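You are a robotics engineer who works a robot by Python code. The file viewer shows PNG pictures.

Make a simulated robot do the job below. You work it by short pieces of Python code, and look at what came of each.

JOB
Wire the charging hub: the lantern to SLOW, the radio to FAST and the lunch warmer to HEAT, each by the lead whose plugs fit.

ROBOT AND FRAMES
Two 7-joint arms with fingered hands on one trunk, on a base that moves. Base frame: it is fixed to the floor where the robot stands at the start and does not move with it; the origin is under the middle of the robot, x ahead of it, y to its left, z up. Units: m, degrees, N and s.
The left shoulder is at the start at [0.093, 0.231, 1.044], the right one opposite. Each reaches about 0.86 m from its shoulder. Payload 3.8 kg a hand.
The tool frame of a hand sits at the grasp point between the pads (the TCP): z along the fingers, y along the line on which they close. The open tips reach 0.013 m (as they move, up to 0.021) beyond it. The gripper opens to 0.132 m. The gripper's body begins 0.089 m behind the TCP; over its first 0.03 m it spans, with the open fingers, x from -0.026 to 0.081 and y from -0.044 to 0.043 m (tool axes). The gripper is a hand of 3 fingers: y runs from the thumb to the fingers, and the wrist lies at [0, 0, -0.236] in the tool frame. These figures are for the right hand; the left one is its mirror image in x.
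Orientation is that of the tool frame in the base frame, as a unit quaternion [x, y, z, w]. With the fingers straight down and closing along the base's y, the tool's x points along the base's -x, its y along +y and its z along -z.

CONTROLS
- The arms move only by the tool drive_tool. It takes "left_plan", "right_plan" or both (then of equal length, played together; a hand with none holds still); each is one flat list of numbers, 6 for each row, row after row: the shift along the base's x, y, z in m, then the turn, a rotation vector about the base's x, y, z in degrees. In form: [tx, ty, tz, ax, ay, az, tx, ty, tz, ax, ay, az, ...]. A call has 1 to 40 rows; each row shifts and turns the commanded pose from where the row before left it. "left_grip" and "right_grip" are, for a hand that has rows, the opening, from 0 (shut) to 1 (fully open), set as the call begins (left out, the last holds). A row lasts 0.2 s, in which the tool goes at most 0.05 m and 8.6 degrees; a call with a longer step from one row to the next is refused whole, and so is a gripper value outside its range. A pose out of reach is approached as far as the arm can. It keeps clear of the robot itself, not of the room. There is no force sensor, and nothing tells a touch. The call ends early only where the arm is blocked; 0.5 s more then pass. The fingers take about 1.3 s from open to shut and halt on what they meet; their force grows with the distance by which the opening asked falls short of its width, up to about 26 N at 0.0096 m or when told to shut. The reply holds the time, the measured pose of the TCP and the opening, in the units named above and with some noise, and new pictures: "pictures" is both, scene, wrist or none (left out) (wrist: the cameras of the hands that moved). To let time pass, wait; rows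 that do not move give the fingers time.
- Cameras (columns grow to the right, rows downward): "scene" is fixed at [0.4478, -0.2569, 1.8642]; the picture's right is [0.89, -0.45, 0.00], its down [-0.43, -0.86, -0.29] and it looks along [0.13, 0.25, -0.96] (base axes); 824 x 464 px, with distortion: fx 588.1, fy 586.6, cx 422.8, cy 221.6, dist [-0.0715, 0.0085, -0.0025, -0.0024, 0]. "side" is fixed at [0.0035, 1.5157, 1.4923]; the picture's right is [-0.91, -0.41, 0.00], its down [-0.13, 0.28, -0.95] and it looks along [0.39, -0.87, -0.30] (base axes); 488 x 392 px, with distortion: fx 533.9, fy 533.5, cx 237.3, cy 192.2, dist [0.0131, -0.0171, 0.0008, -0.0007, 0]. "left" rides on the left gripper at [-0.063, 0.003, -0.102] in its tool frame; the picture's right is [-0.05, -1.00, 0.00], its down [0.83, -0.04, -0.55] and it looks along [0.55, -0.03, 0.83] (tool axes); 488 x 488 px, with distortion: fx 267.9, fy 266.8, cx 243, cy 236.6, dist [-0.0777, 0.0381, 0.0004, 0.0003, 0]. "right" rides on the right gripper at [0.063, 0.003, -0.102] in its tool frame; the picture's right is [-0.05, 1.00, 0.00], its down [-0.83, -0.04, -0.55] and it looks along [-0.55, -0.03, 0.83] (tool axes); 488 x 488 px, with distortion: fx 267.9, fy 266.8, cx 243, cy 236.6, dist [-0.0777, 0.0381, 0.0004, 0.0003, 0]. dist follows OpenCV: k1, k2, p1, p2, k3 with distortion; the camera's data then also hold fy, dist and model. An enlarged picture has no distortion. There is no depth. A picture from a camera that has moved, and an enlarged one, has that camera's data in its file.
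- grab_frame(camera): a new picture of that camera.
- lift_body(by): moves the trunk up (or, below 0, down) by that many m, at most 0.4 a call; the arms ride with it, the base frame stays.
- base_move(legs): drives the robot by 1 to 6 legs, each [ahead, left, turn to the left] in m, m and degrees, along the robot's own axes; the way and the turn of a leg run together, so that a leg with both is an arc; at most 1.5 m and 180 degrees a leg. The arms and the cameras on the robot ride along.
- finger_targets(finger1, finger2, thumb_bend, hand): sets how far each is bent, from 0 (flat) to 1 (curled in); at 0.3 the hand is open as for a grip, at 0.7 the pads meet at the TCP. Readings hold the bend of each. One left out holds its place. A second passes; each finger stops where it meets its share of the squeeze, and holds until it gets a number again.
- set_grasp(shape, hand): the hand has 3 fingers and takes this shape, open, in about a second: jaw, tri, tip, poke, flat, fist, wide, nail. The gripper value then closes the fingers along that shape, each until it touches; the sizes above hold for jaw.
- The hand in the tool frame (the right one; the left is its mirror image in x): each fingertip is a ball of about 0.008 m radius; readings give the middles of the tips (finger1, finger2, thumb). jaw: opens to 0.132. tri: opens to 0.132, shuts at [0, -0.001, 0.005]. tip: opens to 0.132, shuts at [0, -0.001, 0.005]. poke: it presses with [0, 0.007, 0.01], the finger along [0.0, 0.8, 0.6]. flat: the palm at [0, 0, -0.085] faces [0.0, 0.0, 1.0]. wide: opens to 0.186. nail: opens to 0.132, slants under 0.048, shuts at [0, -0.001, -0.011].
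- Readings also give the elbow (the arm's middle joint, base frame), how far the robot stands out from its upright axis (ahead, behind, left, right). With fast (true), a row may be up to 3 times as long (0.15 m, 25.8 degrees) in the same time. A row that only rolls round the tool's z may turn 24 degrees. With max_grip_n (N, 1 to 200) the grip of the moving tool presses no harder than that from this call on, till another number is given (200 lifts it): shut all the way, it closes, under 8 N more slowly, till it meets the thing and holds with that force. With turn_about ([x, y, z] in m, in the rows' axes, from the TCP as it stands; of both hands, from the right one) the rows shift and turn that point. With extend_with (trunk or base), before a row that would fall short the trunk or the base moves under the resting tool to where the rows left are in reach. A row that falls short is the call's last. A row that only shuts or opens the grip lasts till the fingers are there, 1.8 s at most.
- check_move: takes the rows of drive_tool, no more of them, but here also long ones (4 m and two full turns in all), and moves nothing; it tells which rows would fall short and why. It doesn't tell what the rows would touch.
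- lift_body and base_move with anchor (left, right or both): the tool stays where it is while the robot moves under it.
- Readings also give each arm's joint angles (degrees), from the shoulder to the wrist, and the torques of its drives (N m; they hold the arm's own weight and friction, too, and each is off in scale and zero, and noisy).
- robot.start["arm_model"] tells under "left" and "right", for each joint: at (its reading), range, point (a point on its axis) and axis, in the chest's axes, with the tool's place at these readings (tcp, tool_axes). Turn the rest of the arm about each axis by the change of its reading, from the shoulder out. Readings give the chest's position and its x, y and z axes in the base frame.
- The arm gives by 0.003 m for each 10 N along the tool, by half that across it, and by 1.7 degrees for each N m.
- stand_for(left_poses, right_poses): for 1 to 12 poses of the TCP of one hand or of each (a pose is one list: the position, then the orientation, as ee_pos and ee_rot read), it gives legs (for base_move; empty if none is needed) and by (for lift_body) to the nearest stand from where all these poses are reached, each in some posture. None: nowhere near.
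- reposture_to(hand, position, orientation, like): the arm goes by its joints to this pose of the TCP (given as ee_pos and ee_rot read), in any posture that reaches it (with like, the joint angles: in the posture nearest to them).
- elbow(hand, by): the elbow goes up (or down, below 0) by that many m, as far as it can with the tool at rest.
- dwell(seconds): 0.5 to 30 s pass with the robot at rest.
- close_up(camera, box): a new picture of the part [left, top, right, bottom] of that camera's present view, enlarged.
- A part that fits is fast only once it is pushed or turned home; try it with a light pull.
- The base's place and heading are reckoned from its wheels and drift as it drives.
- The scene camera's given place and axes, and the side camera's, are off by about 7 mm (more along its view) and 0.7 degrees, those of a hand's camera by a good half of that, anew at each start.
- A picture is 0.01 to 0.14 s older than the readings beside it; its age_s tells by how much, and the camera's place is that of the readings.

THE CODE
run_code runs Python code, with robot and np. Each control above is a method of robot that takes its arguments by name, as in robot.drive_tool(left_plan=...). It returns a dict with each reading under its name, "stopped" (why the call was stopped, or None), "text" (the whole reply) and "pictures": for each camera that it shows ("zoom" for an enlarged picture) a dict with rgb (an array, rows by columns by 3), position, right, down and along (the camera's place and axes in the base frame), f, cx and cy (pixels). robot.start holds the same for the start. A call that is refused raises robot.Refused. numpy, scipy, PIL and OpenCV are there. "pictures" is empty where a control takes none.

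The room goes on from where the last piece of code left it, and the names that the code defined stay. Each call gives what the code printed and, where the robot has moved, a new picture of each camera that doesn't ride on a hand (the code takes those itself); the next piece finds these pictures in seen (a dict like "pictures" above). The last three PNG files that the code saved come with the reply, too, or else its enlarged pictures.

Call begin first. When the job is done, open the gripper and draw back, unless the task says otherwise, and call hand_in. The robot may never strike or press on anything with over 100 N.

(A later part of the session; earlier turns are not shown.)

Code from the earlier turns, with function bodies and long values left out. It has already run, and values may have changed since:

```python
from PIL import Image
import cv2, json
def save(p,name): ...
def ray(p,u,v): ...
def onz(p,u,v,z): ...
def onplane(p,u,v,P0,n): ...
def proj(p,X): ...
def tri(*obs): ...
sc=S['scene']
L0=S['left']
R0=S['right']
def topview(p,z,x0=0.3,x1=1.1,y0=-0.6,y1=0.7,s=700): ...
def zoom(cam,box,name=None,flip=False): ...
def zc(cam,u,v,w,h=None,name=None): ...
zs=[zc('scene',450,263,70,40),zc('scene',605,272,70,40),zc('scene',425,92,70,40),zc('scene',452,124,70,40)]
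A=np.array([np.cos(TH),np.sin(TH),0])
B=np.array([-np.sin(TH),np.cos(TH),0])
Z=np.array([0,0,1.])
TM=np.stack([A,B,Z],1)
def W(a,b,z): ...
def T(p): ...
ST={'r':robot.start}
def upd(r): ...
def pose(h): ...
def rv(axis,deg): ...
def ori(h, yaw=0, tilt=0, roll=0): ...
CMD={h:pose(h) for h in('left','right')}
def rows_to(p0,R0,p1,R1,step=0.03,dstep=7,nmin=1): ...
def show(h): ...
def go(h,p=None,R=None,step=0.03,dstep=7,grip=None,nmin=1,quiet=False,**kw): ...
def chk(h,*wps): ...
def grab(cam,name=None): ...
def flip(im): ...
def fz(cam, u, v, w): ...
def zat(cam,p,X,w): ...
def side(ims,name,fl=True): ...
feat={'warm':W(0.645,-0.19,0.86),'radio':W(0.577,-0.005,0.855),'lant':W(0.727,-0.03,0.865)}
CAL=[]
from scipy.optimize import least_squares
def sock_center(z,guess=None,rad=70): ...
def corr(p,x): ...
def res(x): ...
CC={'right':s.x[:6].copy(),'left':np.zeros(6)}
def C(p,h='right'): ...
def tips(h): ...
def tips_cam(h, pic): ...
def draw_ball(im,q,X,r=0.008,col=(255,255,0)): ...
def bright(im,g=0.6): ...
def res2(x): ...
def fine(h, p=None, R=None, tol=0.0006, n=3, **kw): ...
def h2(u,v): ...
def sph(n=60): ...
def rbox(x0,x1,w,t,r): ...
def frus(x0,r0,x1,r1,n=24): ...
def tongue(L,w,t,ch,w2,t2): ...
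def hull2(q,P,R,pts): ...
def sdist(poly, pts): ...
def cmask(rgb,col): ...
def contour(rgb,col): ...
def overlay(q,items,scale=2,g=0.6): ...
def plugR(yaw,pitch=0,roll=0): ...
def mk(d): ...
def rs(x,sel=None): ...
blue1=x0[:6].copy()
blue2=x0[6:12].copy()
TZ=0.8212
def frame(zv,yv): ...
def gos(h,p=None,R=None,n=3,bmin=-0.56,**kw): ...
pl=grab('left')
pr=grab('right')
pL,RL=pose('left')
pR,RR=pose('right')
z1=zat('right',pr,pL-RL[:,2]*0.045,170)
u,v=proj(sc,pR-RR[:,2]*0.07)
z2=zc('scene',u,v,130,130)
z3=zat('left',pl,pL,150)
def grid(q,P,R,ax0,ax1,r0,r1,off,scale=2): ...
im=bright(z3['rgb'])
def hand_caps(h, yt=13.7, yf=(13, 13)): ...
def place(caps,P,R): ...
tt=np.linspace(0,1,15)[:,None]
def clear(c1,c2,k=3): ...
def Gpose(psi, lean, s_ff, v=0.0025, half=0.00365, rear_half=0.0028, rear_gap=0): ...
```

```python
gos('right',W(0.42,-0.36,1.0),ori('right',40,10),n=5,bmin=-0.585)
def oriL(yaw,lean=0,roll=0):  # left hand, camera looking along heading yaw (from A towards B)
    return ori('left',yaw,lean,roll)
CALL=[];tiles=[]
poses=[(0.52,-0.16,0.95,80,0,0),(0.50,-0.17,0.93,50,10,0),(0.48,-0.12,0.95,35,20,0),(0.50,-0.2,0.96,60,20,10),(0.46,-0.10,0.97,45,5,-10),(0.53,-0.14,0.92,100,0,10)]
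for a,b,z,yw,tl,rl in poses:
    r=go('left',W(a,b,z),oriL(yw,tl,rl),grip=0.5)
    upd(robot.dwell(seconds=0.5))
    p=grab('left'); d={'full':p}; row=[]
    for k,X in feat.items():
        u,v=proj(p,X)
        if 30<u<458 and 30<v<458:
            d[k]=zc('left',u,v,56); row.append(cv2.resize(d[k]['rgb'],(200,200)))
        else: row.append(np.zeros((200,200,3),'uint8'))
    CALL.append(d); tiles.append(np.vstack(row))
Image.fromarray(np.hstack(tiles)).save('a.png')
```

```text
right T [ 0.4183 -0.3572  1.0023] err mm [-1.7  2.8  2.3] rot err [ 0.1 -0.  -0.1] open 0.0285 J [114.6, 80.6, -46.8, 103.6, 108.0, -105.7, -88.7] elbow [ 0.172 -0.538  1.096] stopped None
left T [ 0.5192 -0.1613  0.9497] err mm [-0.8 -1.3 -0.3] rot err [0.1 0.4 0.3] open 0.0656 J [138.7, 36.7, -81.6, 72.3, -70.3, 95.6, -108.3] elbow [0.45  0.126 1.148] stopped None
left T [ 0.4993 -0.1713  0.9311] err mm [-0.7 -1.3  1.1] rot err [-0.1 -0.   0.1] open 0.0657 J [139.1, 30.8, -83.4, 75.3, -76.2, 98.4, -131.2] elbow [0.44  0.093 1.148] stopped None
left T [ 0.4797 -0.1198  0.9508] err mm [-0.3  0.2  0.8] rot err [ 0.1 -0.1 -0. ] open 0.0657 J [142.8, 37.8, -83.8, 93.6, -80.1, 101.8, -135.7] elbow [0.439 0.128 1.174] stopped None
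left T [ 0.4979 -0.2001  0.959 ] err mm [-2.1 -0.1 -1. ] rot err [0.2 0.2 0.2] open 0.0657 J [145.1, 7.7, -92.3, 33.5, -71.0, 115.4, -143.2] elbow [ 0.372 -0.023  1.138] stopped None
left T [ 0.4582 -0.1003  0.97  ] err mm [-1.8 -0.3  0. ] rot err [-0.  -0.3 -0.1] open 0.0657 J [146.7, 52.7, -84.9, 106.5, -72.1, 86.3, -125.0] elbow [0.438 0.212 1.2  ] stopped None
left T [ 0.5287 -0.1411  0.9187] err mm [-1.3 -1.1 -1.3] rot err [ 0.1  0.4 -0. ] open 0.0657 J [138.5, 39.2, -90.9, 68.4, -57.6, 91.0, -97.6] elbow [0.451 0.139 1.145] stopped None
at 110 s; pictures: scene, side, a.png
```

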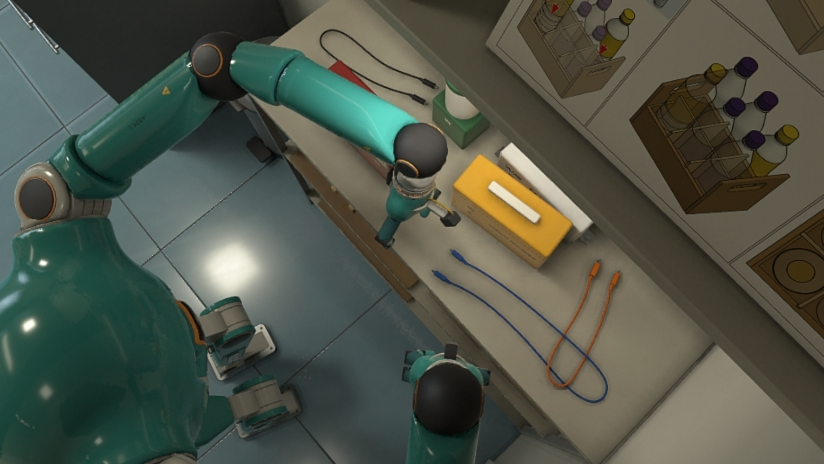

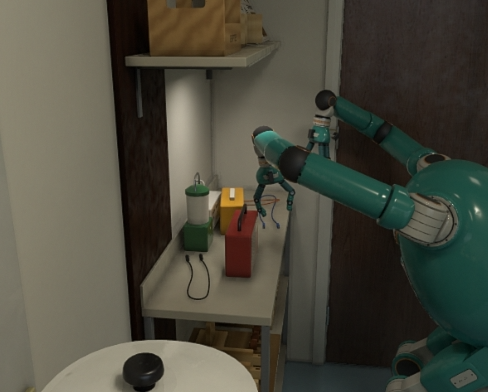

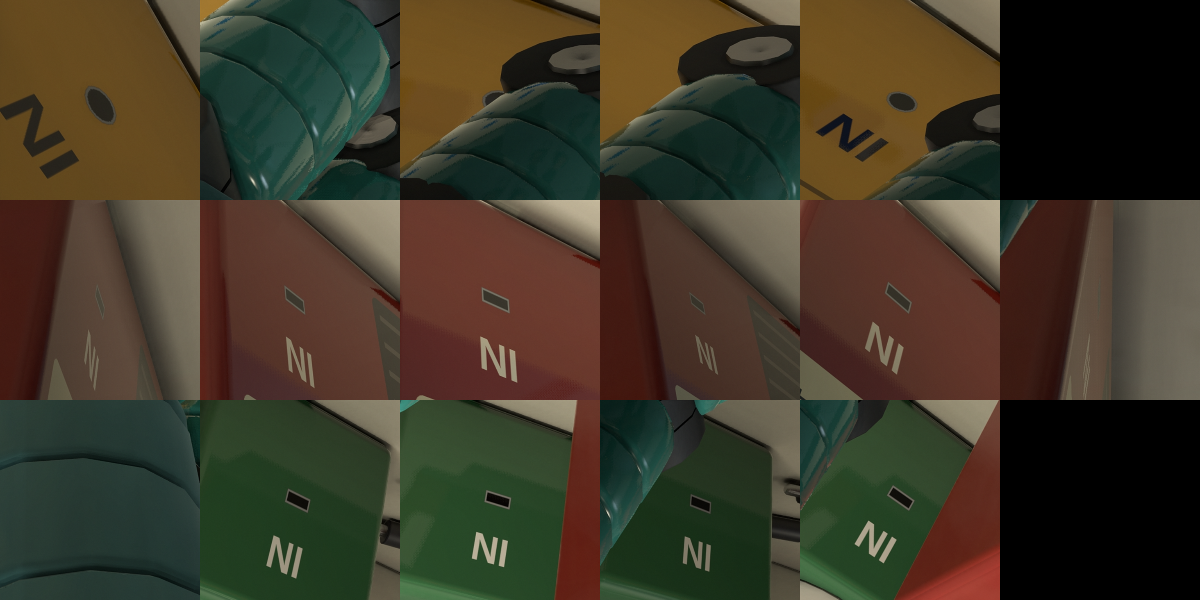

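```python
obsL=[]
for k,i in [('warm',0),('warm',4),('radio',1),('radio',2),('radio',4),('lant',1),('lant',2),('lant',3),('lant',4)]:
    c,s__=sock_center(CALL[i][k],rad=55); obsL.append((CALL[i][k],feat[k],c,1)); print(k,i,(c*200/488).round(1))
for t,(u,v) in zip([[-0.0121, 0.0123, 0.0056], [0.0117, 0.0132, 0.0048], [0.0003, -0.0137, 0.0044]],[(310,298),(310,578),(686,463)]):
    obsL.append((z3,pL+RL@np.array(t),np.array(h2(u,v)),0.7))
def resL(x):
    out=[]
    for z_,X,c,w in obsL:
        q=corr(z_,x); out+=list((proj(q,X)-c)/z_['f']*np.linalg.norm(X-q['position'])*1000*w)
    return np.array(out+list(x[:3]/0.007*0.4)+list(x[3:6]/0.004*0.4))
s=least_squares(resL,np.zeros(6),x_scale=0.001); print(np.degrees(s.x[:3]),s.x[3:]*1000,s.fun.round(1)); CC['left']=s.x.copy()
# scene camera correction from the sockets and plugs
zs1=zoom('scene',[430,130,620,280]); save(zs1,'a.png')
pr=grab('right'); Image.fromarray(cv2.resize(bright(pr['rgb']),None,fx=2,fy=2)).save('b.png')
Image.fromarray(cv2.resize(bright(R0['rgb']),None,fx=2,fy=2)).save('c.png')
```

```text
warm 0 [100.3 105.1]
warm 4 [101.8 101.8]
radio 1 [94.5 99.9]
radio 2 [ 95.3 100.1]
radio 4 [98.2 97.6]
lant 1 [ 97.6 100.6]
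lant 2 [97.7 99.6]
lant 3 [100.3 103.8]
lant 4 [100.7  97.8]
[0.1665 0.2221 0.0603] [-0.1874  0.4489 -1.8188] [ 0.4 -0.3 -0.5  0.4  0.5 -0.3  0.2  0.2 -0.2  0.8  0.7 -0.4  0.4  0.3 -0.5 -1.5 -0.5  1.   0.2 -0.4 -0.3  0.1 -0.7  0.3  0.2  0.2  0.1 -0.   0.
 -0.2]
at 110 s; pictures: a.png, b.png, c.png
```

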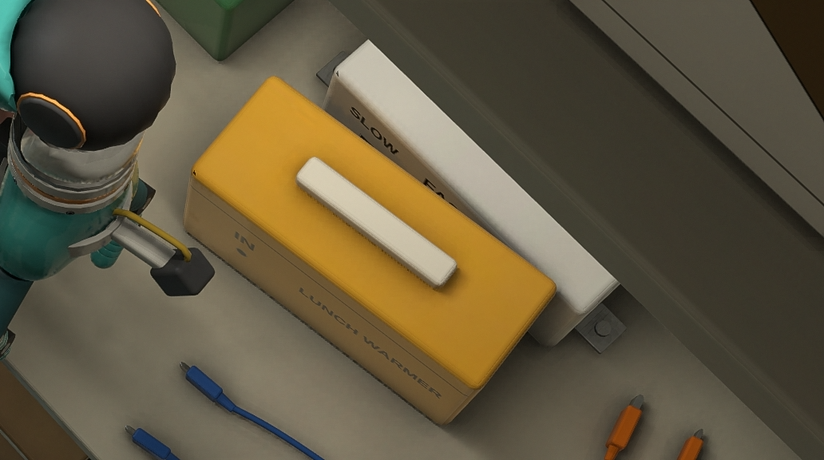

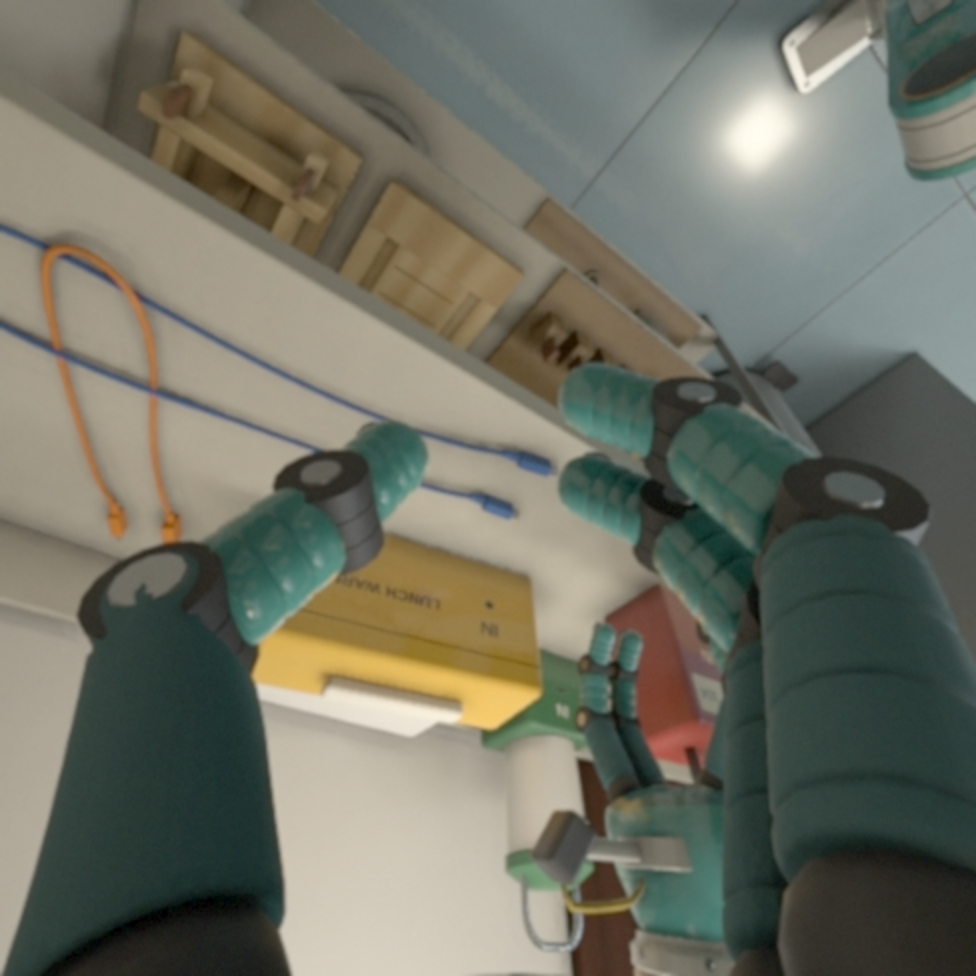

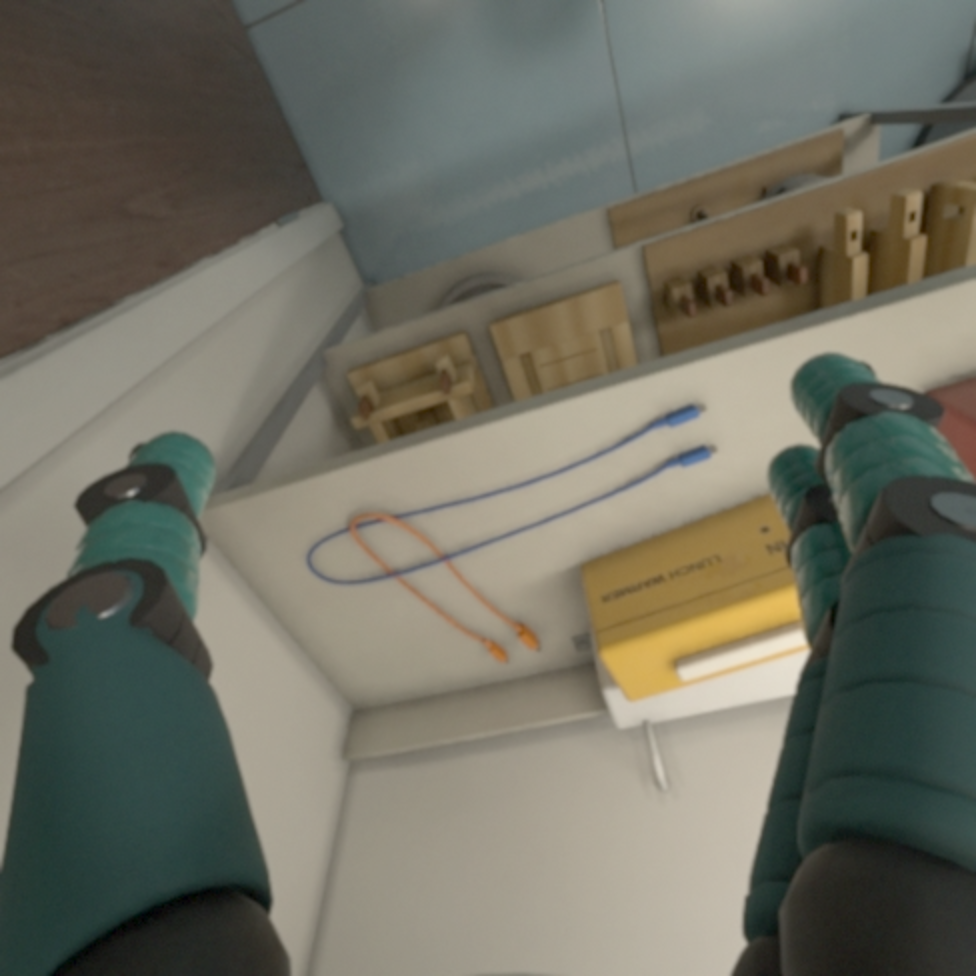

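```python
# scene correction: warmer socket, lantern socket, blue plug 2 centre, right hand's nail
b2c=W(*blue2[:3])-plugR(*blue2[3:])[:,0]*0.0115
obsS=[(zs1,feat['warm'],(241.5,253)),(zs[3],feat['lant'],(1178-824,717-460)),(zs[0],b2c,(497,147)),(zs[0],W(*blue1[:3])-plugR(*blue1[3:])[:,0]*0.0115,(330,334)),(z2,pR+RR@np.array([0,-0.024,0.004]),(1040,158))]
obsS[-1]=(z2,obsS[-1][1],h2(1040,158))
def resS(x):
    out=[]
    for z_,X,c in obsS:
        q=corr(z_,x); out+=list((proj(q,X)-np.array(c))/z_['f']*np.linalg.norm(X-q['position'])*1000)
    return np.array(out+list(x[:3]/0.012*0.7)+list(x[3:6]/0.007*0.7))
s=least_squares(resS,np.zeros(6),x_scale=0.001); print(np.degrees(s.x[:3]),s.x[3:]*1000,s.fun.round(1)); CC['scene']=s.x.copy()
q=C(zs1,'scene'); qr=C(R0)
FL=onz(q,185,233,TZ); FR=onz(q,445,426,TZ); print('warm bottom',T(FL),T(FR),np.linalg.norm(FL-FR))
n_=np.cross(FR-FL,Z); n_/=np.linalg.norm(n_)
tl=onplane(q,191,174,FL,n_); tr=onplane(q,477,392,FL,n_); print('top',T(tl),T(tr)); hz=(tl[2]+tr[2])/2
print('back',T(onz(q,272,74,hz)),T(onz(q,558,288,hz)))
print('handle',T(onz(q,305,168,hz+0.012)),T(onz(q,450,277,hz+0.012)))
HB=onz(q,548,346,TZ); print('hub bottom right front',T(HB)); ht=onplane(q,582,313,HB,A); print('hub top',T(ht),T(onz(q,335,70,ht[2])),T(onz(q,368,40,ht[2])))
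print('back corner',T(onz(qr,*h2(355,710),TZ)),T(onz(qr,*h2(590,668),TZ)),'front right',T(onz(qr,*h2(205,505),TZ)),'door',T(onz(qr,*h2(325,200),0)),T(onz(qr,*h2(240,20),0)))
qs=C(sc,'scene')
for n,(u,v) in dict(tFL=(233,70),tedge=(420,278),tFR=(592,463),tBR=(716,346),radio_b=(393,186),radio_b2=(418,166),lant_f=(462,149),lant_l=(433,118),blkloop=(322,35)).items(): print(n,T(onz(qs,u,v,TZ)))
zoom('scene',[520,320,630,410],'a.png')
zq=zoom('scene',[220,0,440,190],'b.png')
```

```text
[-0.1185  0.5533 -0.1075] [-7.4624 -0.0118  4.9224] [-0.2 -0.2  0.1  0.1  0.1  0.1  0.6 -0.1 -0.6  0.  -0.1  0.6 -0.1 -0.7 -0.   0.5]
warm bottom [ 0.6333 -0.1492  0.8212] [ 0.667  -0.3411  0.8212] 0.19478585186754685
top [ 0.6328 -0.1463  0.9225] [ 0.667  -0.3408  0.9114]
back [ 0.7103 -0.1313  0.9169] [ 0.7406 -0.3294  0.9169]
handle [ 0.6807 -0.1874  0.9289] [ 0.6962 -0.286   0.9289]
hub bottom right front [ 0.7483 -0.3478  0.8212]
hub top [ 0.7483 -0.348   0.8967] [ 0.7471 -0.1491  0.8967] [ 0.7749 -0.1484  0.8967]
back corner [ 0.8134 -0.6418  0.8212] [ 0.821  -0.3616  0.8212] front right [ 0.4965 -0.6296  0.8212] door [ 0.3295 -0.658   0.    ] [ 0.0249 -0.6668  0.    ]
tFL [0.502  0.3527 0.8212]
tedge [ 0.4995 -0.2119  0.8212]
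tFR [ 0.5028 -0.6418  0.8212]
tBR [ 0.809  -0.6582  0.8212]
radio_b [ 0.5787 -0.0476  0.8212]
radio_b2 [ 0.6405 -0.0487  0.8212]
lant_f [ 0.7268 -0.0785  0.8212]
lant_l [0.7293 0.0069 0.8212]
blkloop [0.6863 0.2966 0.8212]
at 110 s; pictures: a.png, b.png
```

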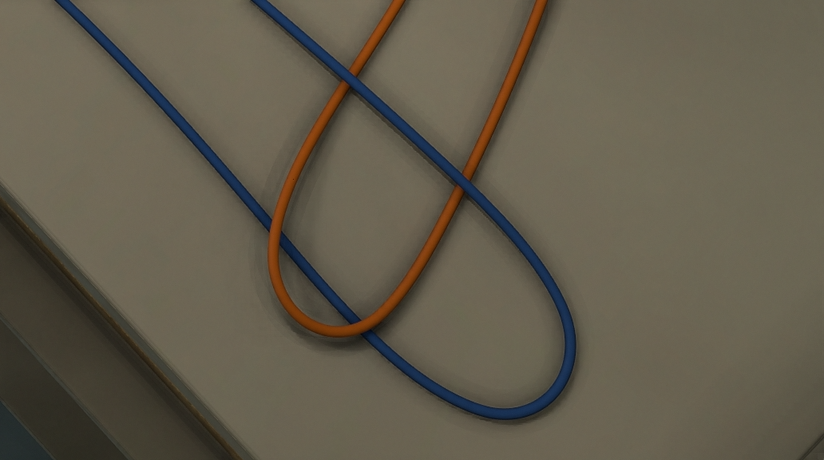

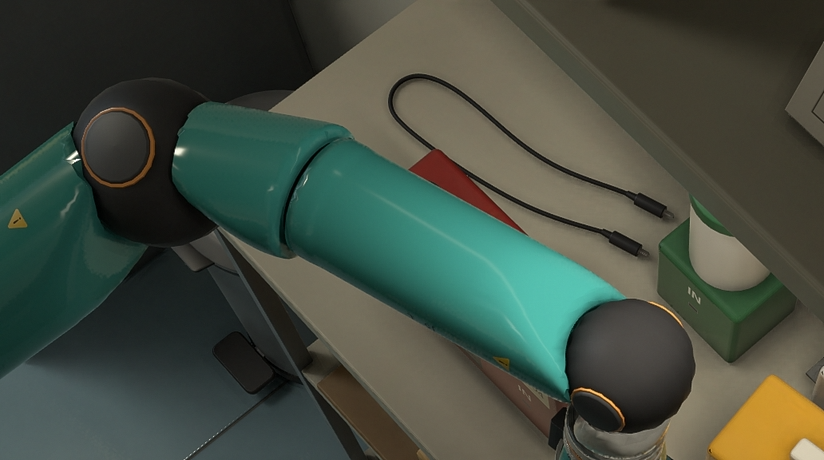

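```python
q6=C(CAL[6]['full'])
print('warm top-left',T(onplane(q6,487-264,487-171,FL,n_)),T(onplane(q6,487-265,487-264,FL,n_)))
print('base front',T(onz(qs,275,345,0.05)),T(onz(qs,300,410,0.05)),'chest',T(onz(qs,207,335,0.9)),T(onz(qs,205,420,0.85)))
r=go('left',W(0.46,-0.14,1.02),oriL(100,0,0))
r=go('left',W(0.42,-0.10,1.03))
r=go('right',W(0.40,-0.36,1.0))
def sync():
    for h in('left','right'): CMD[h]=pose(h)
def base(da,db,turn=0,**kw):
    x,y,hd=ST['r']['robot x, y, heading']; d=da*A+db*B; c,s_=np.cos(np.radians(hd)),np.sin(np.radians(hd))
    r=upd(robot.base_move(legs=[[float(c*d[0]+s_*d[1]),float(-s_*d[0]+c*d[1]),float(turn)]],**kw)); sync()
    print('base',r['robot x, y, heading'],r['stopped'],r['stands out']); return r
r=base(0.13,0.0)
show('left');show('right')
```

```text
warm top-left [ 0.6328 -0.1466  0.9227] [ 0.6328 -0.1465  0.8254]
base front [0.1354 0.0344 0.05  ] [ 0.0722 -0.1646  0.05  ] chest [ 0.1683 -0.0641  0.9   ] [ 0.0717 -0.1591  0.85  ]
left T [ 0.4591 -0.1412  1.0203] err mm [-0.9 -1.2  0.3] rot err [-0.4 -0.   0.1] open 0.0657 J [153.1, 42.4, -89.4, 82.5, -56.1, 93.4, -83.2] elbow [0.422 0.154 1.223] stopped None
left T [ 0.4167 -0.1011  1.0304] err mm [-3.3 -1.1  0.4] rot err [-0.4 -0.   0.1] open 0.0657 J [155.9, 49.9, -88.3, 95.9, -53.1, 92.0, -76.9] elbow [0.41  0.195 1.234] stopped None
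right T [ 0.3986 -0.3571  1.0005] err mm [-1.4  2.9  0.5] rot err [ 0.1 -0.  -0. ] open 0.0285 J [112.8, 83.8, -45.3, 108.1, 110.0, -104.7, -87.3] elbow [ 0.154 -0.544  1.099] stopped None
base [0.1237, 0.034, 0.1] None [0.534, 0.283, 0.356, 0.559]
left T [ 0.5477 -0.1023  1.0301] err mm [0. 0. 0.] rot err [0. 0. 0.] open 0.0657 J [155.9, 49.9, -88.3, 95.7, -53.1, 92.2, -77.0] elbow [0.542 0.196 1.24 ] stopped None
right T [ 0.5268 -0.3584  1.0007] err mm [0. 0. 0.] rot err [0. 0. 0.] open 0.0285 J [112.8, 83.7, -45.4, 108.0, 110.0, -104.8, -87.4] elbow [ 0.281 -0.543  1.097] stopped None
at 115 s; pictures: scene, side
```

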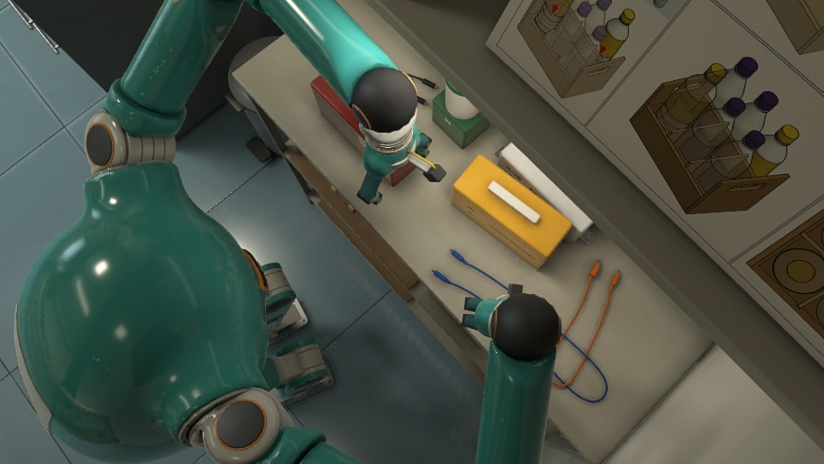

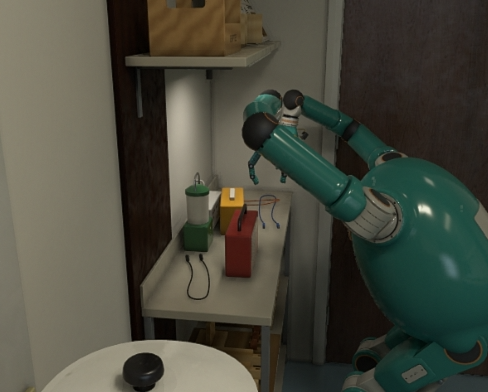

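```python
WC0=W(0.6875,-0.2385,TZ); 
r=gos('right',W(0.46,-0.40,1.0),ori('right',20,10),n=2,bmin=-0.585)
chk('left',(W(0.686,-0.232,1.0),oriL(100)),(W(0.686,-0.232,0.912),oriL(100)))
r=go('left',W(0.686,-0.232,1.0),oriL(100),grip=0.70)
upd(robot.dwell(seconds=0.5)); print(ST['r']['left_fingertips'],ST['r']['left_opening'])
pl=grab('left')
def boxpts(Cn,yaw,d,l,h):
    R=TM@rv([0,0,1],yaw); return Cn,R,[np.array([[x,y,z] for x in(-d/2,d/2) for y in(-l/2,l/2) for z in zz]) for zz in ((h,h+1e-4),(0,h))]
im=overlay(C(pl,'left'),[boxpts(WC0,10,0.076,0.198,0.101)])
Image.fromarray(flip(im)).save('a.png')
```

```text
right T [ 0.4605 -0.399   1.    ] err mm [0.5 1.  0. ] rot err [ 0.2 -0.4  0.2] open 0.0285 J [108.2, 100.6, -42.3, 118.9, 115.2, -100.5, -72.6] elbow [ 0.186 -0.564  1.116] stopped None
every row is in reach
left fingertips at the last pose, as now bent (base frame): [[0.764, -0.04, 0.907], [0.754, -0.019, 0.907], [0.683, -0.064, 0.908]]
left T [ 0.6852 -0.2326  1.0004] err mm [-0.8 -0.6  0.4] rot err [ 0.   0.  -0.1] open 0.092 J [147.0, 7.9, -93.4, 14.2, -62.5, 105.0, -116.2] elbow [ 0.494 -0.021  1.144] stopped None
[[-0.0124, 0.0542, 0.0064], [0.012, 0.054, 0.006], [0.0004, -0.0548, 0.0043]] 0.092
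at 119 s; pictures: scene, side, a.png
```

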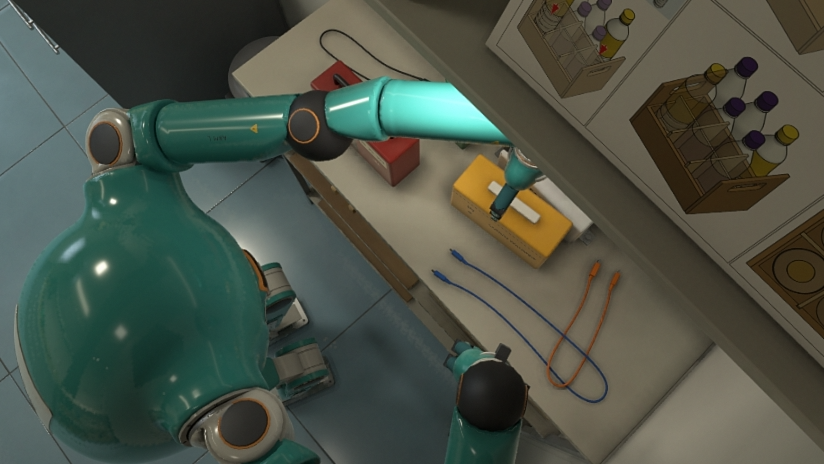

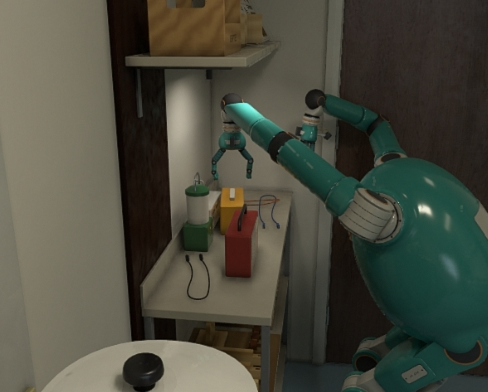

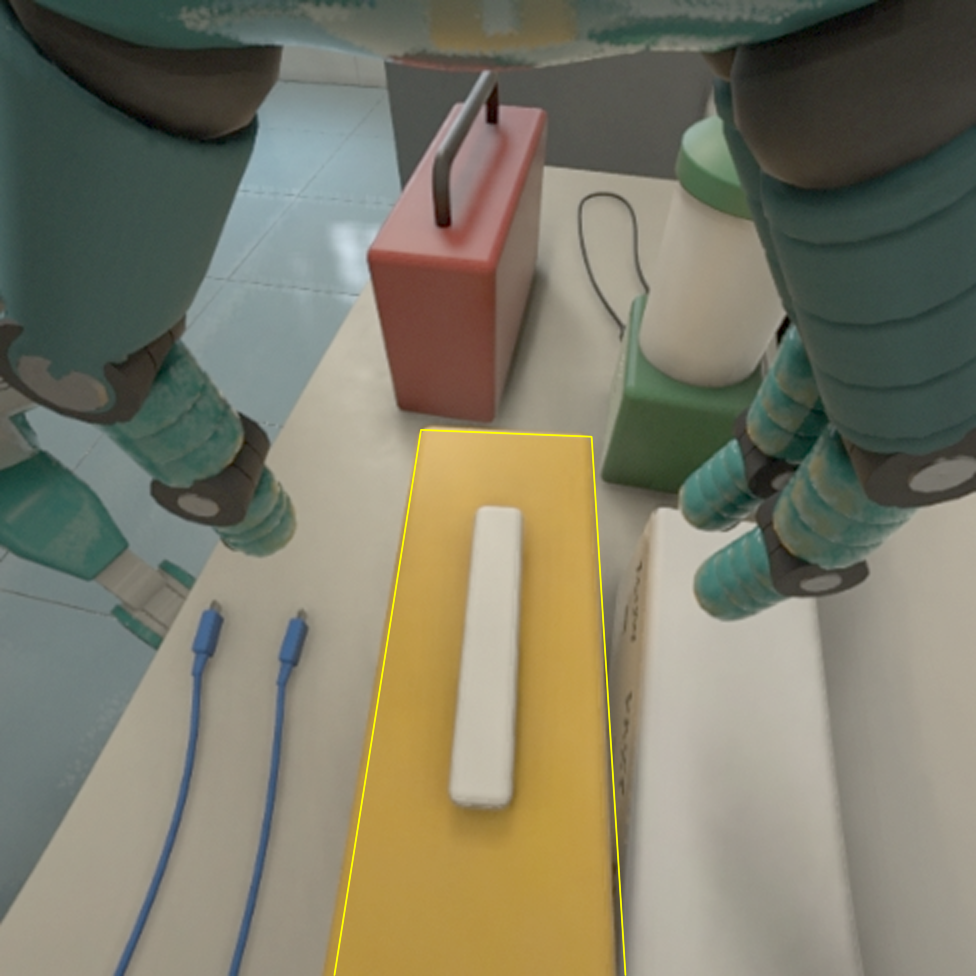

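```python
r=go('left',W(0.6845,-0.234,0.95),grip=0.665)
r=go('left',W(0.6845,-0.234,0.913),step=0.012)
r=go('left',grip=0.0,max_grip_n=20)
print(r['left_fingertips'])
r=go('left',W(0.655,-0.234,0.914),oriL(96),step=0.006)
pl=grab('left'); Image.fromarray(flip(bright(pl['rgb']))).save('a.png')
```

```text
left T [ 0.6839 -0.2348  0.9496] err mm [-0.6 -0.8 -0.4] rot err [ 0.1 -0.1  0. ] open 0.0866 J [143.4, 15.7, -93.2, 34.5, -63.0, 96.1, -106.3] elbow [0.53  0.014 1.142] stopped None
left T [ 0.6832 -0.2348  0.914 ] err mm [-1.3 -0.8  1. ] rot err [ 0.1 -0.3 -0.1] open 0.0865 J [140.6, 18.0, -93.7, 41.6, -64.3, 91.5, -103.1] elbow [0.539 0.031 1.128] stopped None
left T [ 0.6836 -0.2347  0.9128] err mm [-0.9 -0.7 -0.2] rot err [ 0.1 -0.1  0.1] open 0.0753 J [140.5, 17.9, -93.8, 41.4, -64.3, 91.5, -103.2] elbow [0.542 0.028 1.127] stopped None
[[-0.0117, 0.0466, 0.0057], [0.0124, 0.0463, 0.0055], [0.0007, -0.0449, 0.0039]]
left T [ 0.6584 -0.2334  0.9133] err mm [ 3.4  0.6 -0.7] rot err [ 0.1 -0.9  0. ] open 0.0719 J [141.6, 21.8, -92.9, 53.0, -64.8, 89.0, -99.6] elbow [0.547 0.045 1.14 ] stopped None
at 124 s; pictures: scene, side, a.png
```

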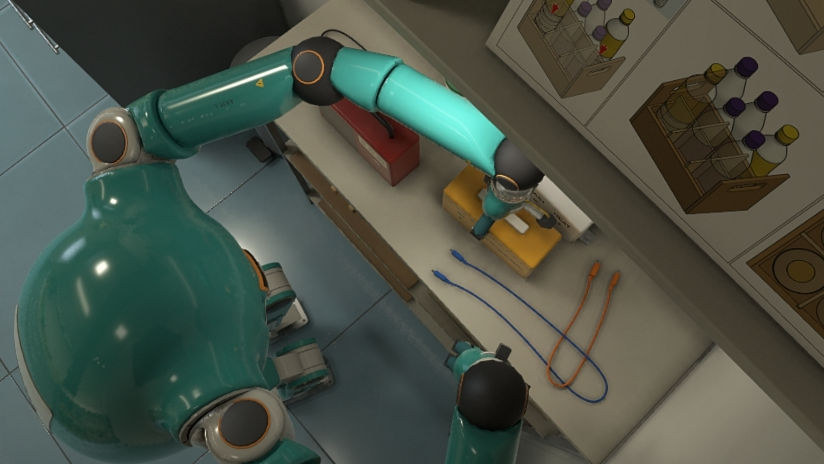

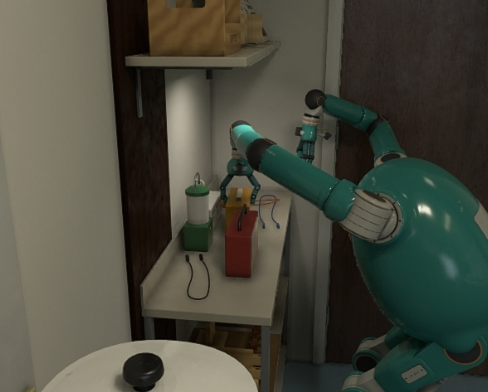

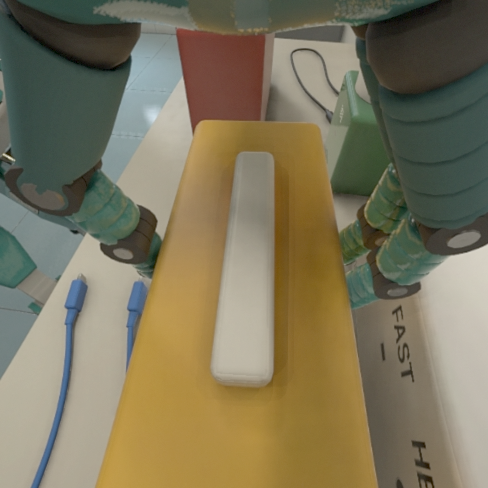

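```python
r=go('left',grip=0.68,nmin=3)
pl=grab('left'); ql=C(pl,'left')
tl_=onz(ql,487-196,487-121,0.9227); tr_=onz(ql,487-321,487-124,0.9227); print(T(tl_),T(tr_))
r=go('left',W(0.659,-0.236,0.890),step=0.008)
r=go('left',grip=0.0,max_grip_n=200); tq0=r['left_joint torques']
p1=grab('left')
r=go('left',W(0.655,-0.236,0.915),step=0.006); upd(robot.dwell(seconds=1.5)); print(tq0,ST['r']['left_joint torques'],ST['r']['left_fingertips'])
p2=grab('left'); side([pl,p1,p2],'a.png')
zc('side',235,215,90,72,'b.png')
```

```text
left T [ 0.6557 -0.2337  0.9134] err mm [ 0.7  0.3 -0.6] rot err [-0.1 -0.1  0. ] open 0.092 J [141.5, 21.7, -92.7, 52.9, -64.3, 89.3, -99.8] elbow [0.552 0.048 1.14 ] stopped None
[ 0.6117 -0.1444  0.9227] [ 0.6895 -0.1356  0.9227]
left T [ 0.6575 -0.2363  0.891 ] err mm [-1.5 -0.3  1. ] rot err [-0.1 -0.2 -0.2] open 0.0885 J [139.5, 21.3, -93.3, 53.4, -65.5, 87.3, -99.6] elbow [0.553 0.042 1.128] stopped None
left T [ 0.6597 -0.2355  0.892 ] err mm [0.7 0.5 2. ] rot err [-0.1 -0.2 -0.2] open 0.0723 J [139.5, 21.3, -93.3, 53.2, -65.5, 87.3, -99.7] elbow [0.551 0.045 1.127] stopped None
left T [ 0.6548 -0.2365  0.9168] err mm [-0.2 -0.5  1.8] rot err [-0.2 -0.  -0.1] open 0.0723 J [141.9, 21.0, -93.1, 51.8, -63.6, 89.5, -100.2] elbow [0.544 0.042 1.142] stopped None
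[17.86, 6.98, 7.65, -0.83, 1.19, 0.32, 0.11] [23.83, 12.76, 9.86, -2.96, 0.0, 0.01, 0.12] [[-0.0114, 0.0469, 0.0051], [0.0118, 0.0468, 0.0058], [0.0001, -0.042, 0.0045]]
at 132 s; pictures: scene, side, a.png, b.png
```

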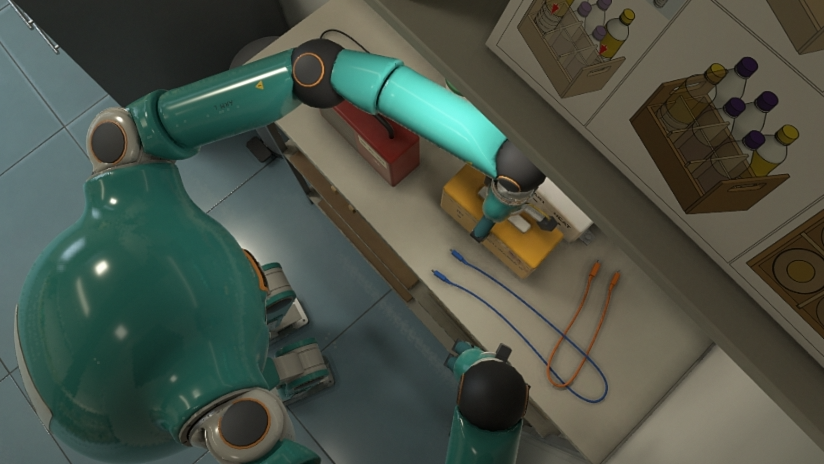

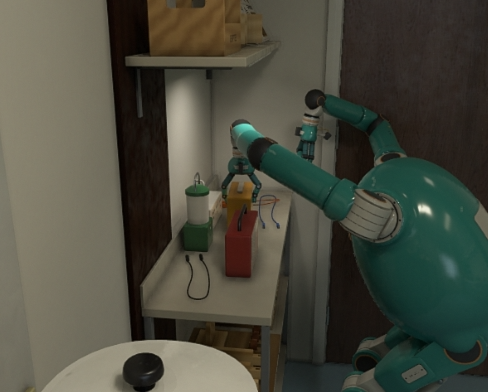

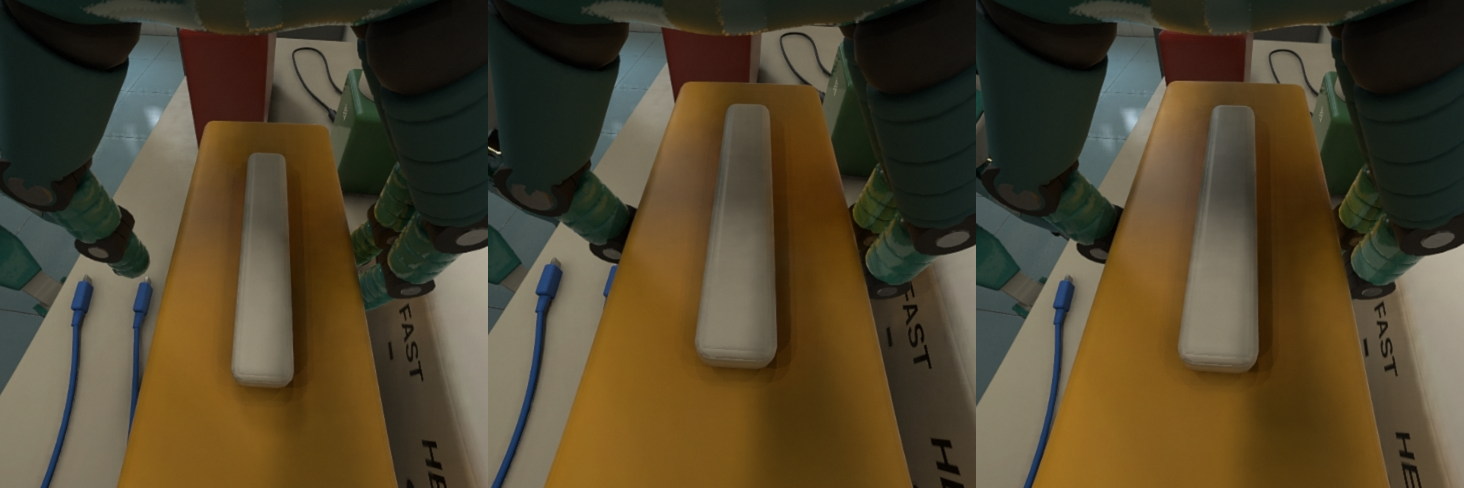

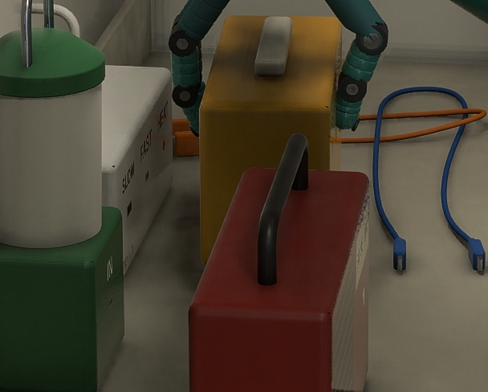

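```python
qL0=C(L0,'left')
X,e=tri((qL0,322,47),(qs,391,166)); print('radio top front right',T(X),e); RZ=X[2]
X,e=tri((qL0,97,21),(qs,337,60)); print('radio top back left',T(X),e)
X,e=tri((qL0,130,100),(qs,311,80)); print('radio top front left',T(X),e)
X,e=tri((qL0,140,48),(qs,337,76)); print('handle',T(X),e)
Rw=oriL(90)
chk('left',(W(0.60,-0.22,0.95),Rw),(W(0.495,-0.19,0.95),Rw),(W(0.49,0.0,0.95),Rw),(W(0.485,0.12,0.95),Rw),(W(0.485,0.275,0.95),Rw),(W(0.58,0.275,0.95),Rw),(W(0.58,0.275,0.89),Rw))
```

```text
radio top front right [ 0.5755 -0.0528  0.9366] [0.0001, 0.0001]
radio top back left [0.6345 0.1523 0.9564] [0.0035, 0.0035]
radio top front left [0.5701 0.1444 0.9704] [0.0012, 0.0012]
handle [0.6057 0.1141 0.9827] [0.002, 0.002]
every row is in reach
left fingertips at the last pose, as now bent (base frame): [[0.536, 0.416, 0.886], [0.53, 0.439, 0.885], [0.447, 0.405, 0.887]]
at 132 s; pictures: scene, side
```

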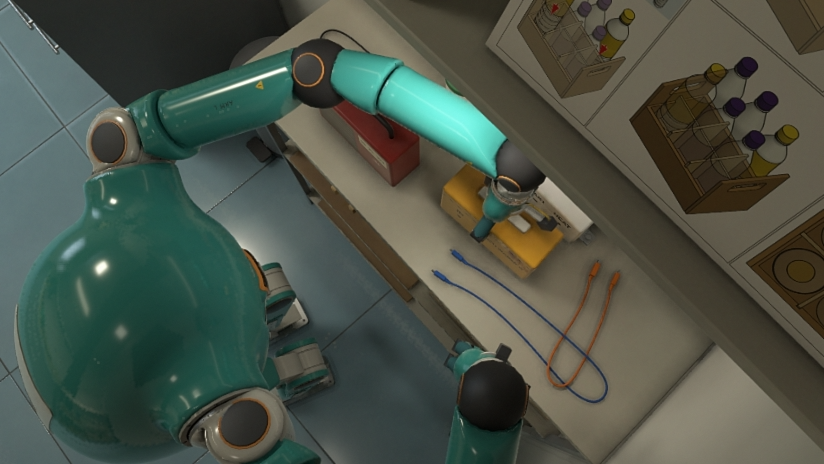

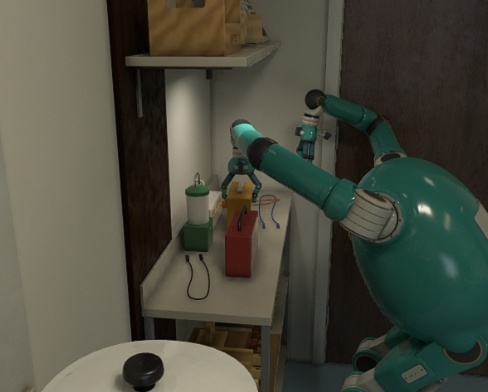

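```python
for p in [W(0.60,-0.22,0.95),W(0.50,-0.19,0.95),W(0.497,0.0,0.95),W(0.495,0.14,0.95),W(0.495,0.28,0.95)]:
    r=go('left',p,Rw,step=0.018,dstep=3)
    if r['stopped']: break
pl=grab('left'); side([p2,pl],'a.png')
```

```text
left T [ 0.5988 -0.2177  0.9481] err mm [-1.2  2.3 -1.9] rot err [ 0.2  0.  -0. ] open 0.0722 J [146.2, 28.1, -90.7, 69.8, -61.7, 88.8, -94.4] elbow [0.549 0.076 1.178] stopped None
left T [ 0.4999 -0.187   0.9497] err mm [-0.1  3.  -0.3] rot err [ 0.1 -0.1  0.1] open 0.0722 J [151.0, 34.0, -88.5, 94.0, -58.8, 83.1, -76.4] elbow [0.542 0.109 1.209] stopped None
left T [ 0.4936 -0.0002  0.9473] err mm [-3.4 -0.2 -2.7] rot err [ 0.1 -0.1 -0. ] open 0.0722 J [151.1, 67.7, -88.3, 128.4, -57.9, 82.5, -75.9] elbow [0.542 0.294 1.208] stopped None
left T [0.4929 0.1404 0.9508] err mm [-2.1  0.4  0.8] rot err [ 0.2  0.  -0. ] open 0.0719 J [148.4, 97.9, -84.7, 140.9, -55.9, 92.5, -90.5] elbow [0.466 0.436 1.16 ] stopped None
left T [0.492  0.2789 0.9509] err mm [-3.  -1.1  0.9] rot err [0.  0.  0.1] open 0.0718 J [144.3, 127.5, -81.9, 139.9, -59.1, 105.7, -118.5] elbow [0.337 0.514 1.092] stopped None
at 142 s; pictures: scene, side, a.png
```

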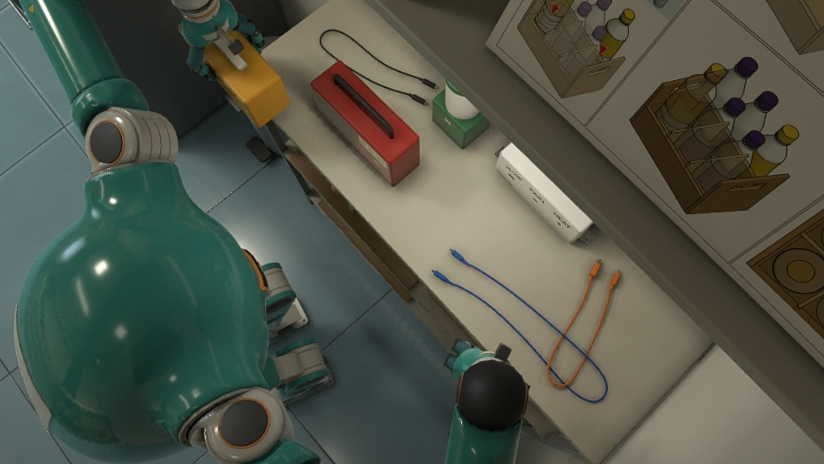

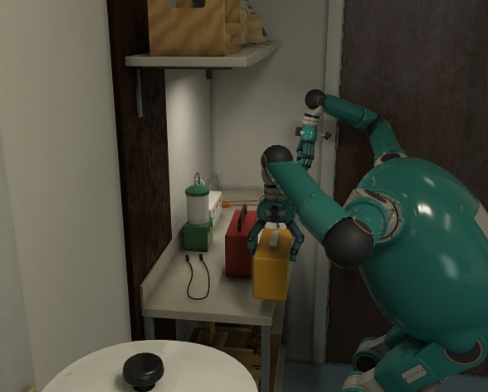

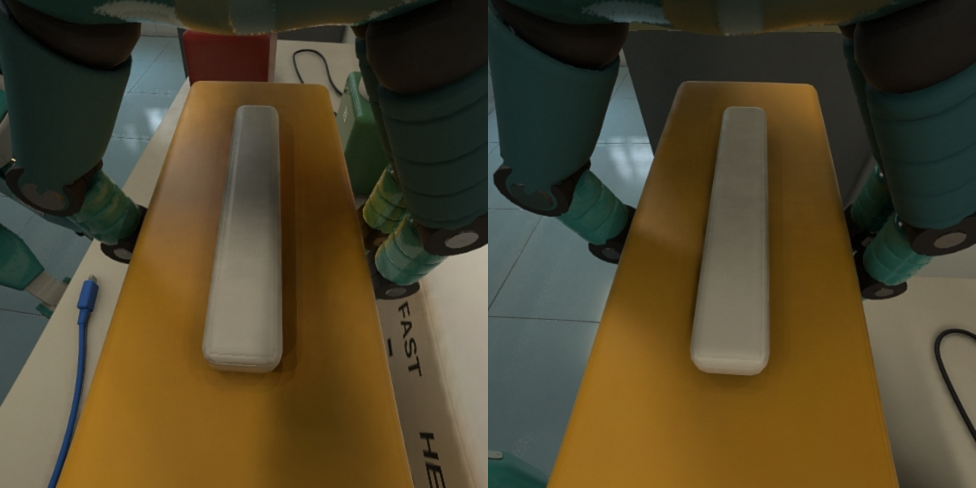

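```python
r=go('left',W(0.575,0.279,0.93),step=0.015)
r=go('left',W(0.575,0.277,0.900),step=0.008); print(r['left_joint torques'])
r=go('left',W(0.575,0.277,0.8905),step=0.003); print(r['left_joint torques'])
r=go('left',grip=0.75,nmin=4)
WPARK=pose('left')
r=go('left',W(0.575,0.277,1.01),step=0.02)
pl=grab('left'); side([pl],'a.png')
zoom('scene',[480,130,610,250],'b.png')
```

```text
left T [0.5721 0.2789 0.9305] err mm [-2.9 -0.1  0.5] rot err [-0.   0.2  0.1] open 0.0718 J [136.7, 118.7, -86.8, 127.6, -68.2, 98.7, -125.8] elbow [0.378 0.5   1.111] stopped None
left T [0.5722 0.2767 0.899 ] err mm [-2.8 -0.3 -1. ] rot err [0.  0.  0.1] open 0.0718 J [133.1, 119.2, -89.3, 130.2, -71.4, 93.1, -125.6] elbow [0.379 0.498 1.112] stopped None
[7.98, 0.3, 12.29, -1.84, 0.1, 0.06, 0.13]
left T [0.5732 0.2768 0.8927] err mm [-1.8 -0.2  2.2] rot err [-0.1 -0.1  0.1] open 0.072 J [132.2, 119.3, -89.9, 130.5, -72.2, 91.7, -125.9] elbow [0.373 0.501 1.112] stopped None
[6.32, -0.01, 10.76, -1.33, 0.13, -0.17, 0.19]
left T [0.5731 0.2764 0.8924] err mm [-1.9 -0.6  1.9] rot err [0.  0.  0.1] open 0.0983 J [132.0, 119.3, -89.9, 130.7, -72.4, 91.5, -125.7] elbow [0.377 0.499 1.112] stopped None
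left T [0.5733 0.277  1.0118] err mm [-1.7  0.   1.8] rot err [0.  0.  0.1] open 0.0983 J [138.7, 113.7, -74.5, 118.9, -60.8, 111.5, -123.8] elbow [0.4   0.487 1.125] stopped None
at 150 s; pictures: scene, side, a.png, b.png
```

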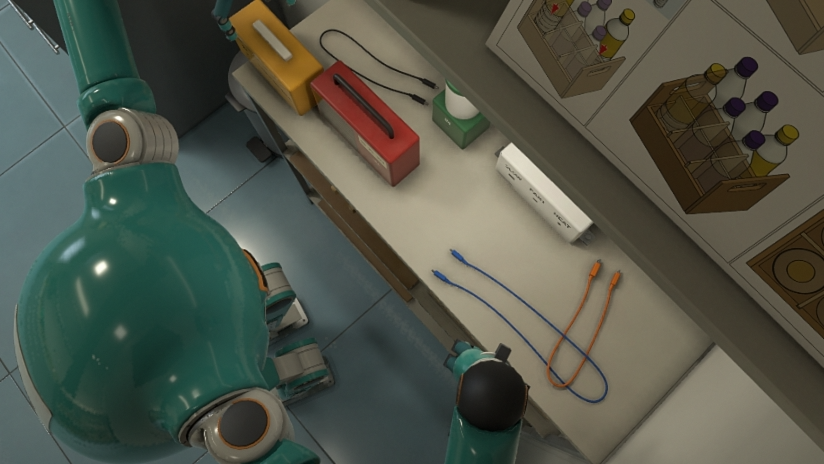

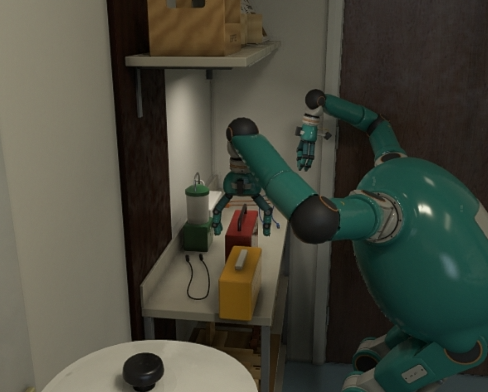

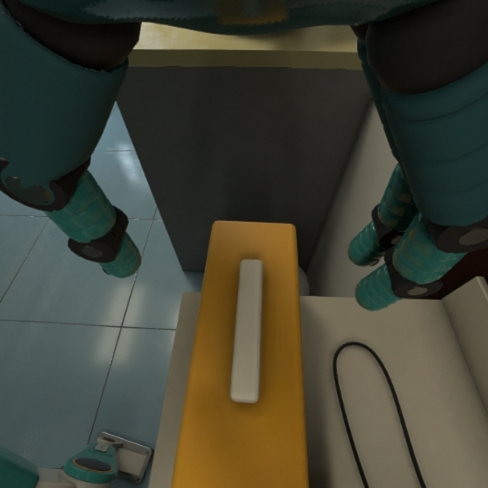

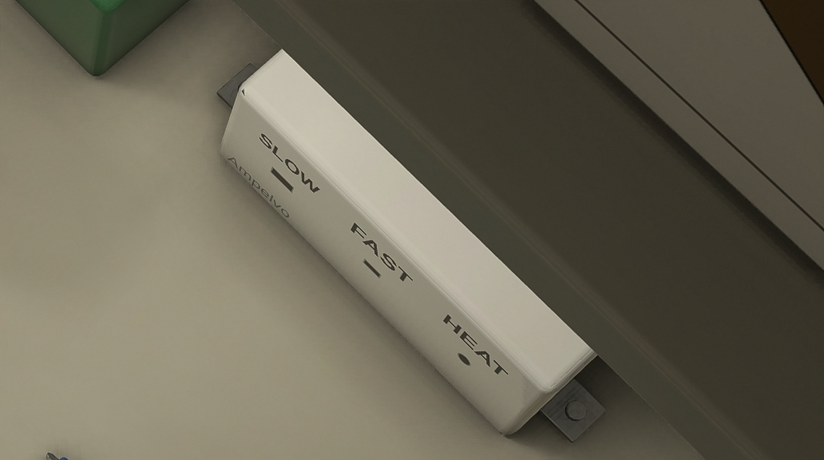

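```python
r=go('left',W(0.56,0.24,1.025),grip=0.4)
feat['slow']=W(0.747,-0.188,0.8612); feat['fast']=W(0.747,-0.248,0.8612); feat['heat']=W(0.747,-0.308,0.8612)
HV=[];tiles=[]
for a,b,z,yw,tl in [(0.60,-0.33,0.95,10,15),(0.66,-0.25,0.90,0,30),(0.62,-0.17,0.93,-10,15)]:
    r=gos('right',W(a,b,z),ori('right',yw,tl),n=2,bmin=-0.585,grip=0.6)
    upd(robot.dwell(seconds=0.5)); p=grab('right'); d={'full':p}; row=[]
    for k in ['slow','fast','heat','lant']:
        u,v=proj(C(p),feat[k])
        if 30<u<458 and 30<v<458: d[k]=zc('right',u,v,56); row.append(cv2.resize(flip(d[k]['rgb']),(340,340)))
        else: row.append(np.zeros((340,340,3),'uint8'))
    HV.append(d); tiles.append(np.hstack(row+[cv2.resize(flip(p['rgb']),(340,340))]))
Image.fromarray(np.vstack(tiles)).save('a.png')
```

```text
left T [0.5573 0.238  1.024 ] err mm [-2.7 -2.  -1. ] rot err [ 0.1 -0.1  0.1] open 0.0636 J [139.9, 108.5, -71.1, 121.4, -56.4, 111.8, -114.3] elbow [0.425 0.475 1.136] stopped None
right T [ 0.6017 -0.3323  0.9511] err mm [ 1.7 -2.3  1.1] rot err [-0.  -0.2  0.1] open 0.0778 J [111.3, 74.3, -51.3, 106.6, 94.2, -96.4, -55.5] elbow [ 0.328 -0.529  1.078] stopped None
right T [ 0.6594 -0.2496  0.9006] err mm [-0.6  0.4  0.6] rot err [ 0.2 -0.2  0. ] open 0.0778 J [107.9, 62.6, -56.4, 114.3, 70.1, -86.8, -30.1] elbow [ 0.379 -0.492  1.038] stopped None
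right T [ 0.6225 -0.1726  0.9281] err mm [ 2.5 -2.6 -1.9] rot err [-0.1  0.1 -0.2] open 0.0778 J [119.6, 48.4, -59.2, 104.5, 85.0, -101.6, -13.7] elbow [ 0.436 -0.42   1.074] stopped None
at 158 s; pictures: scene, side, a.png
```

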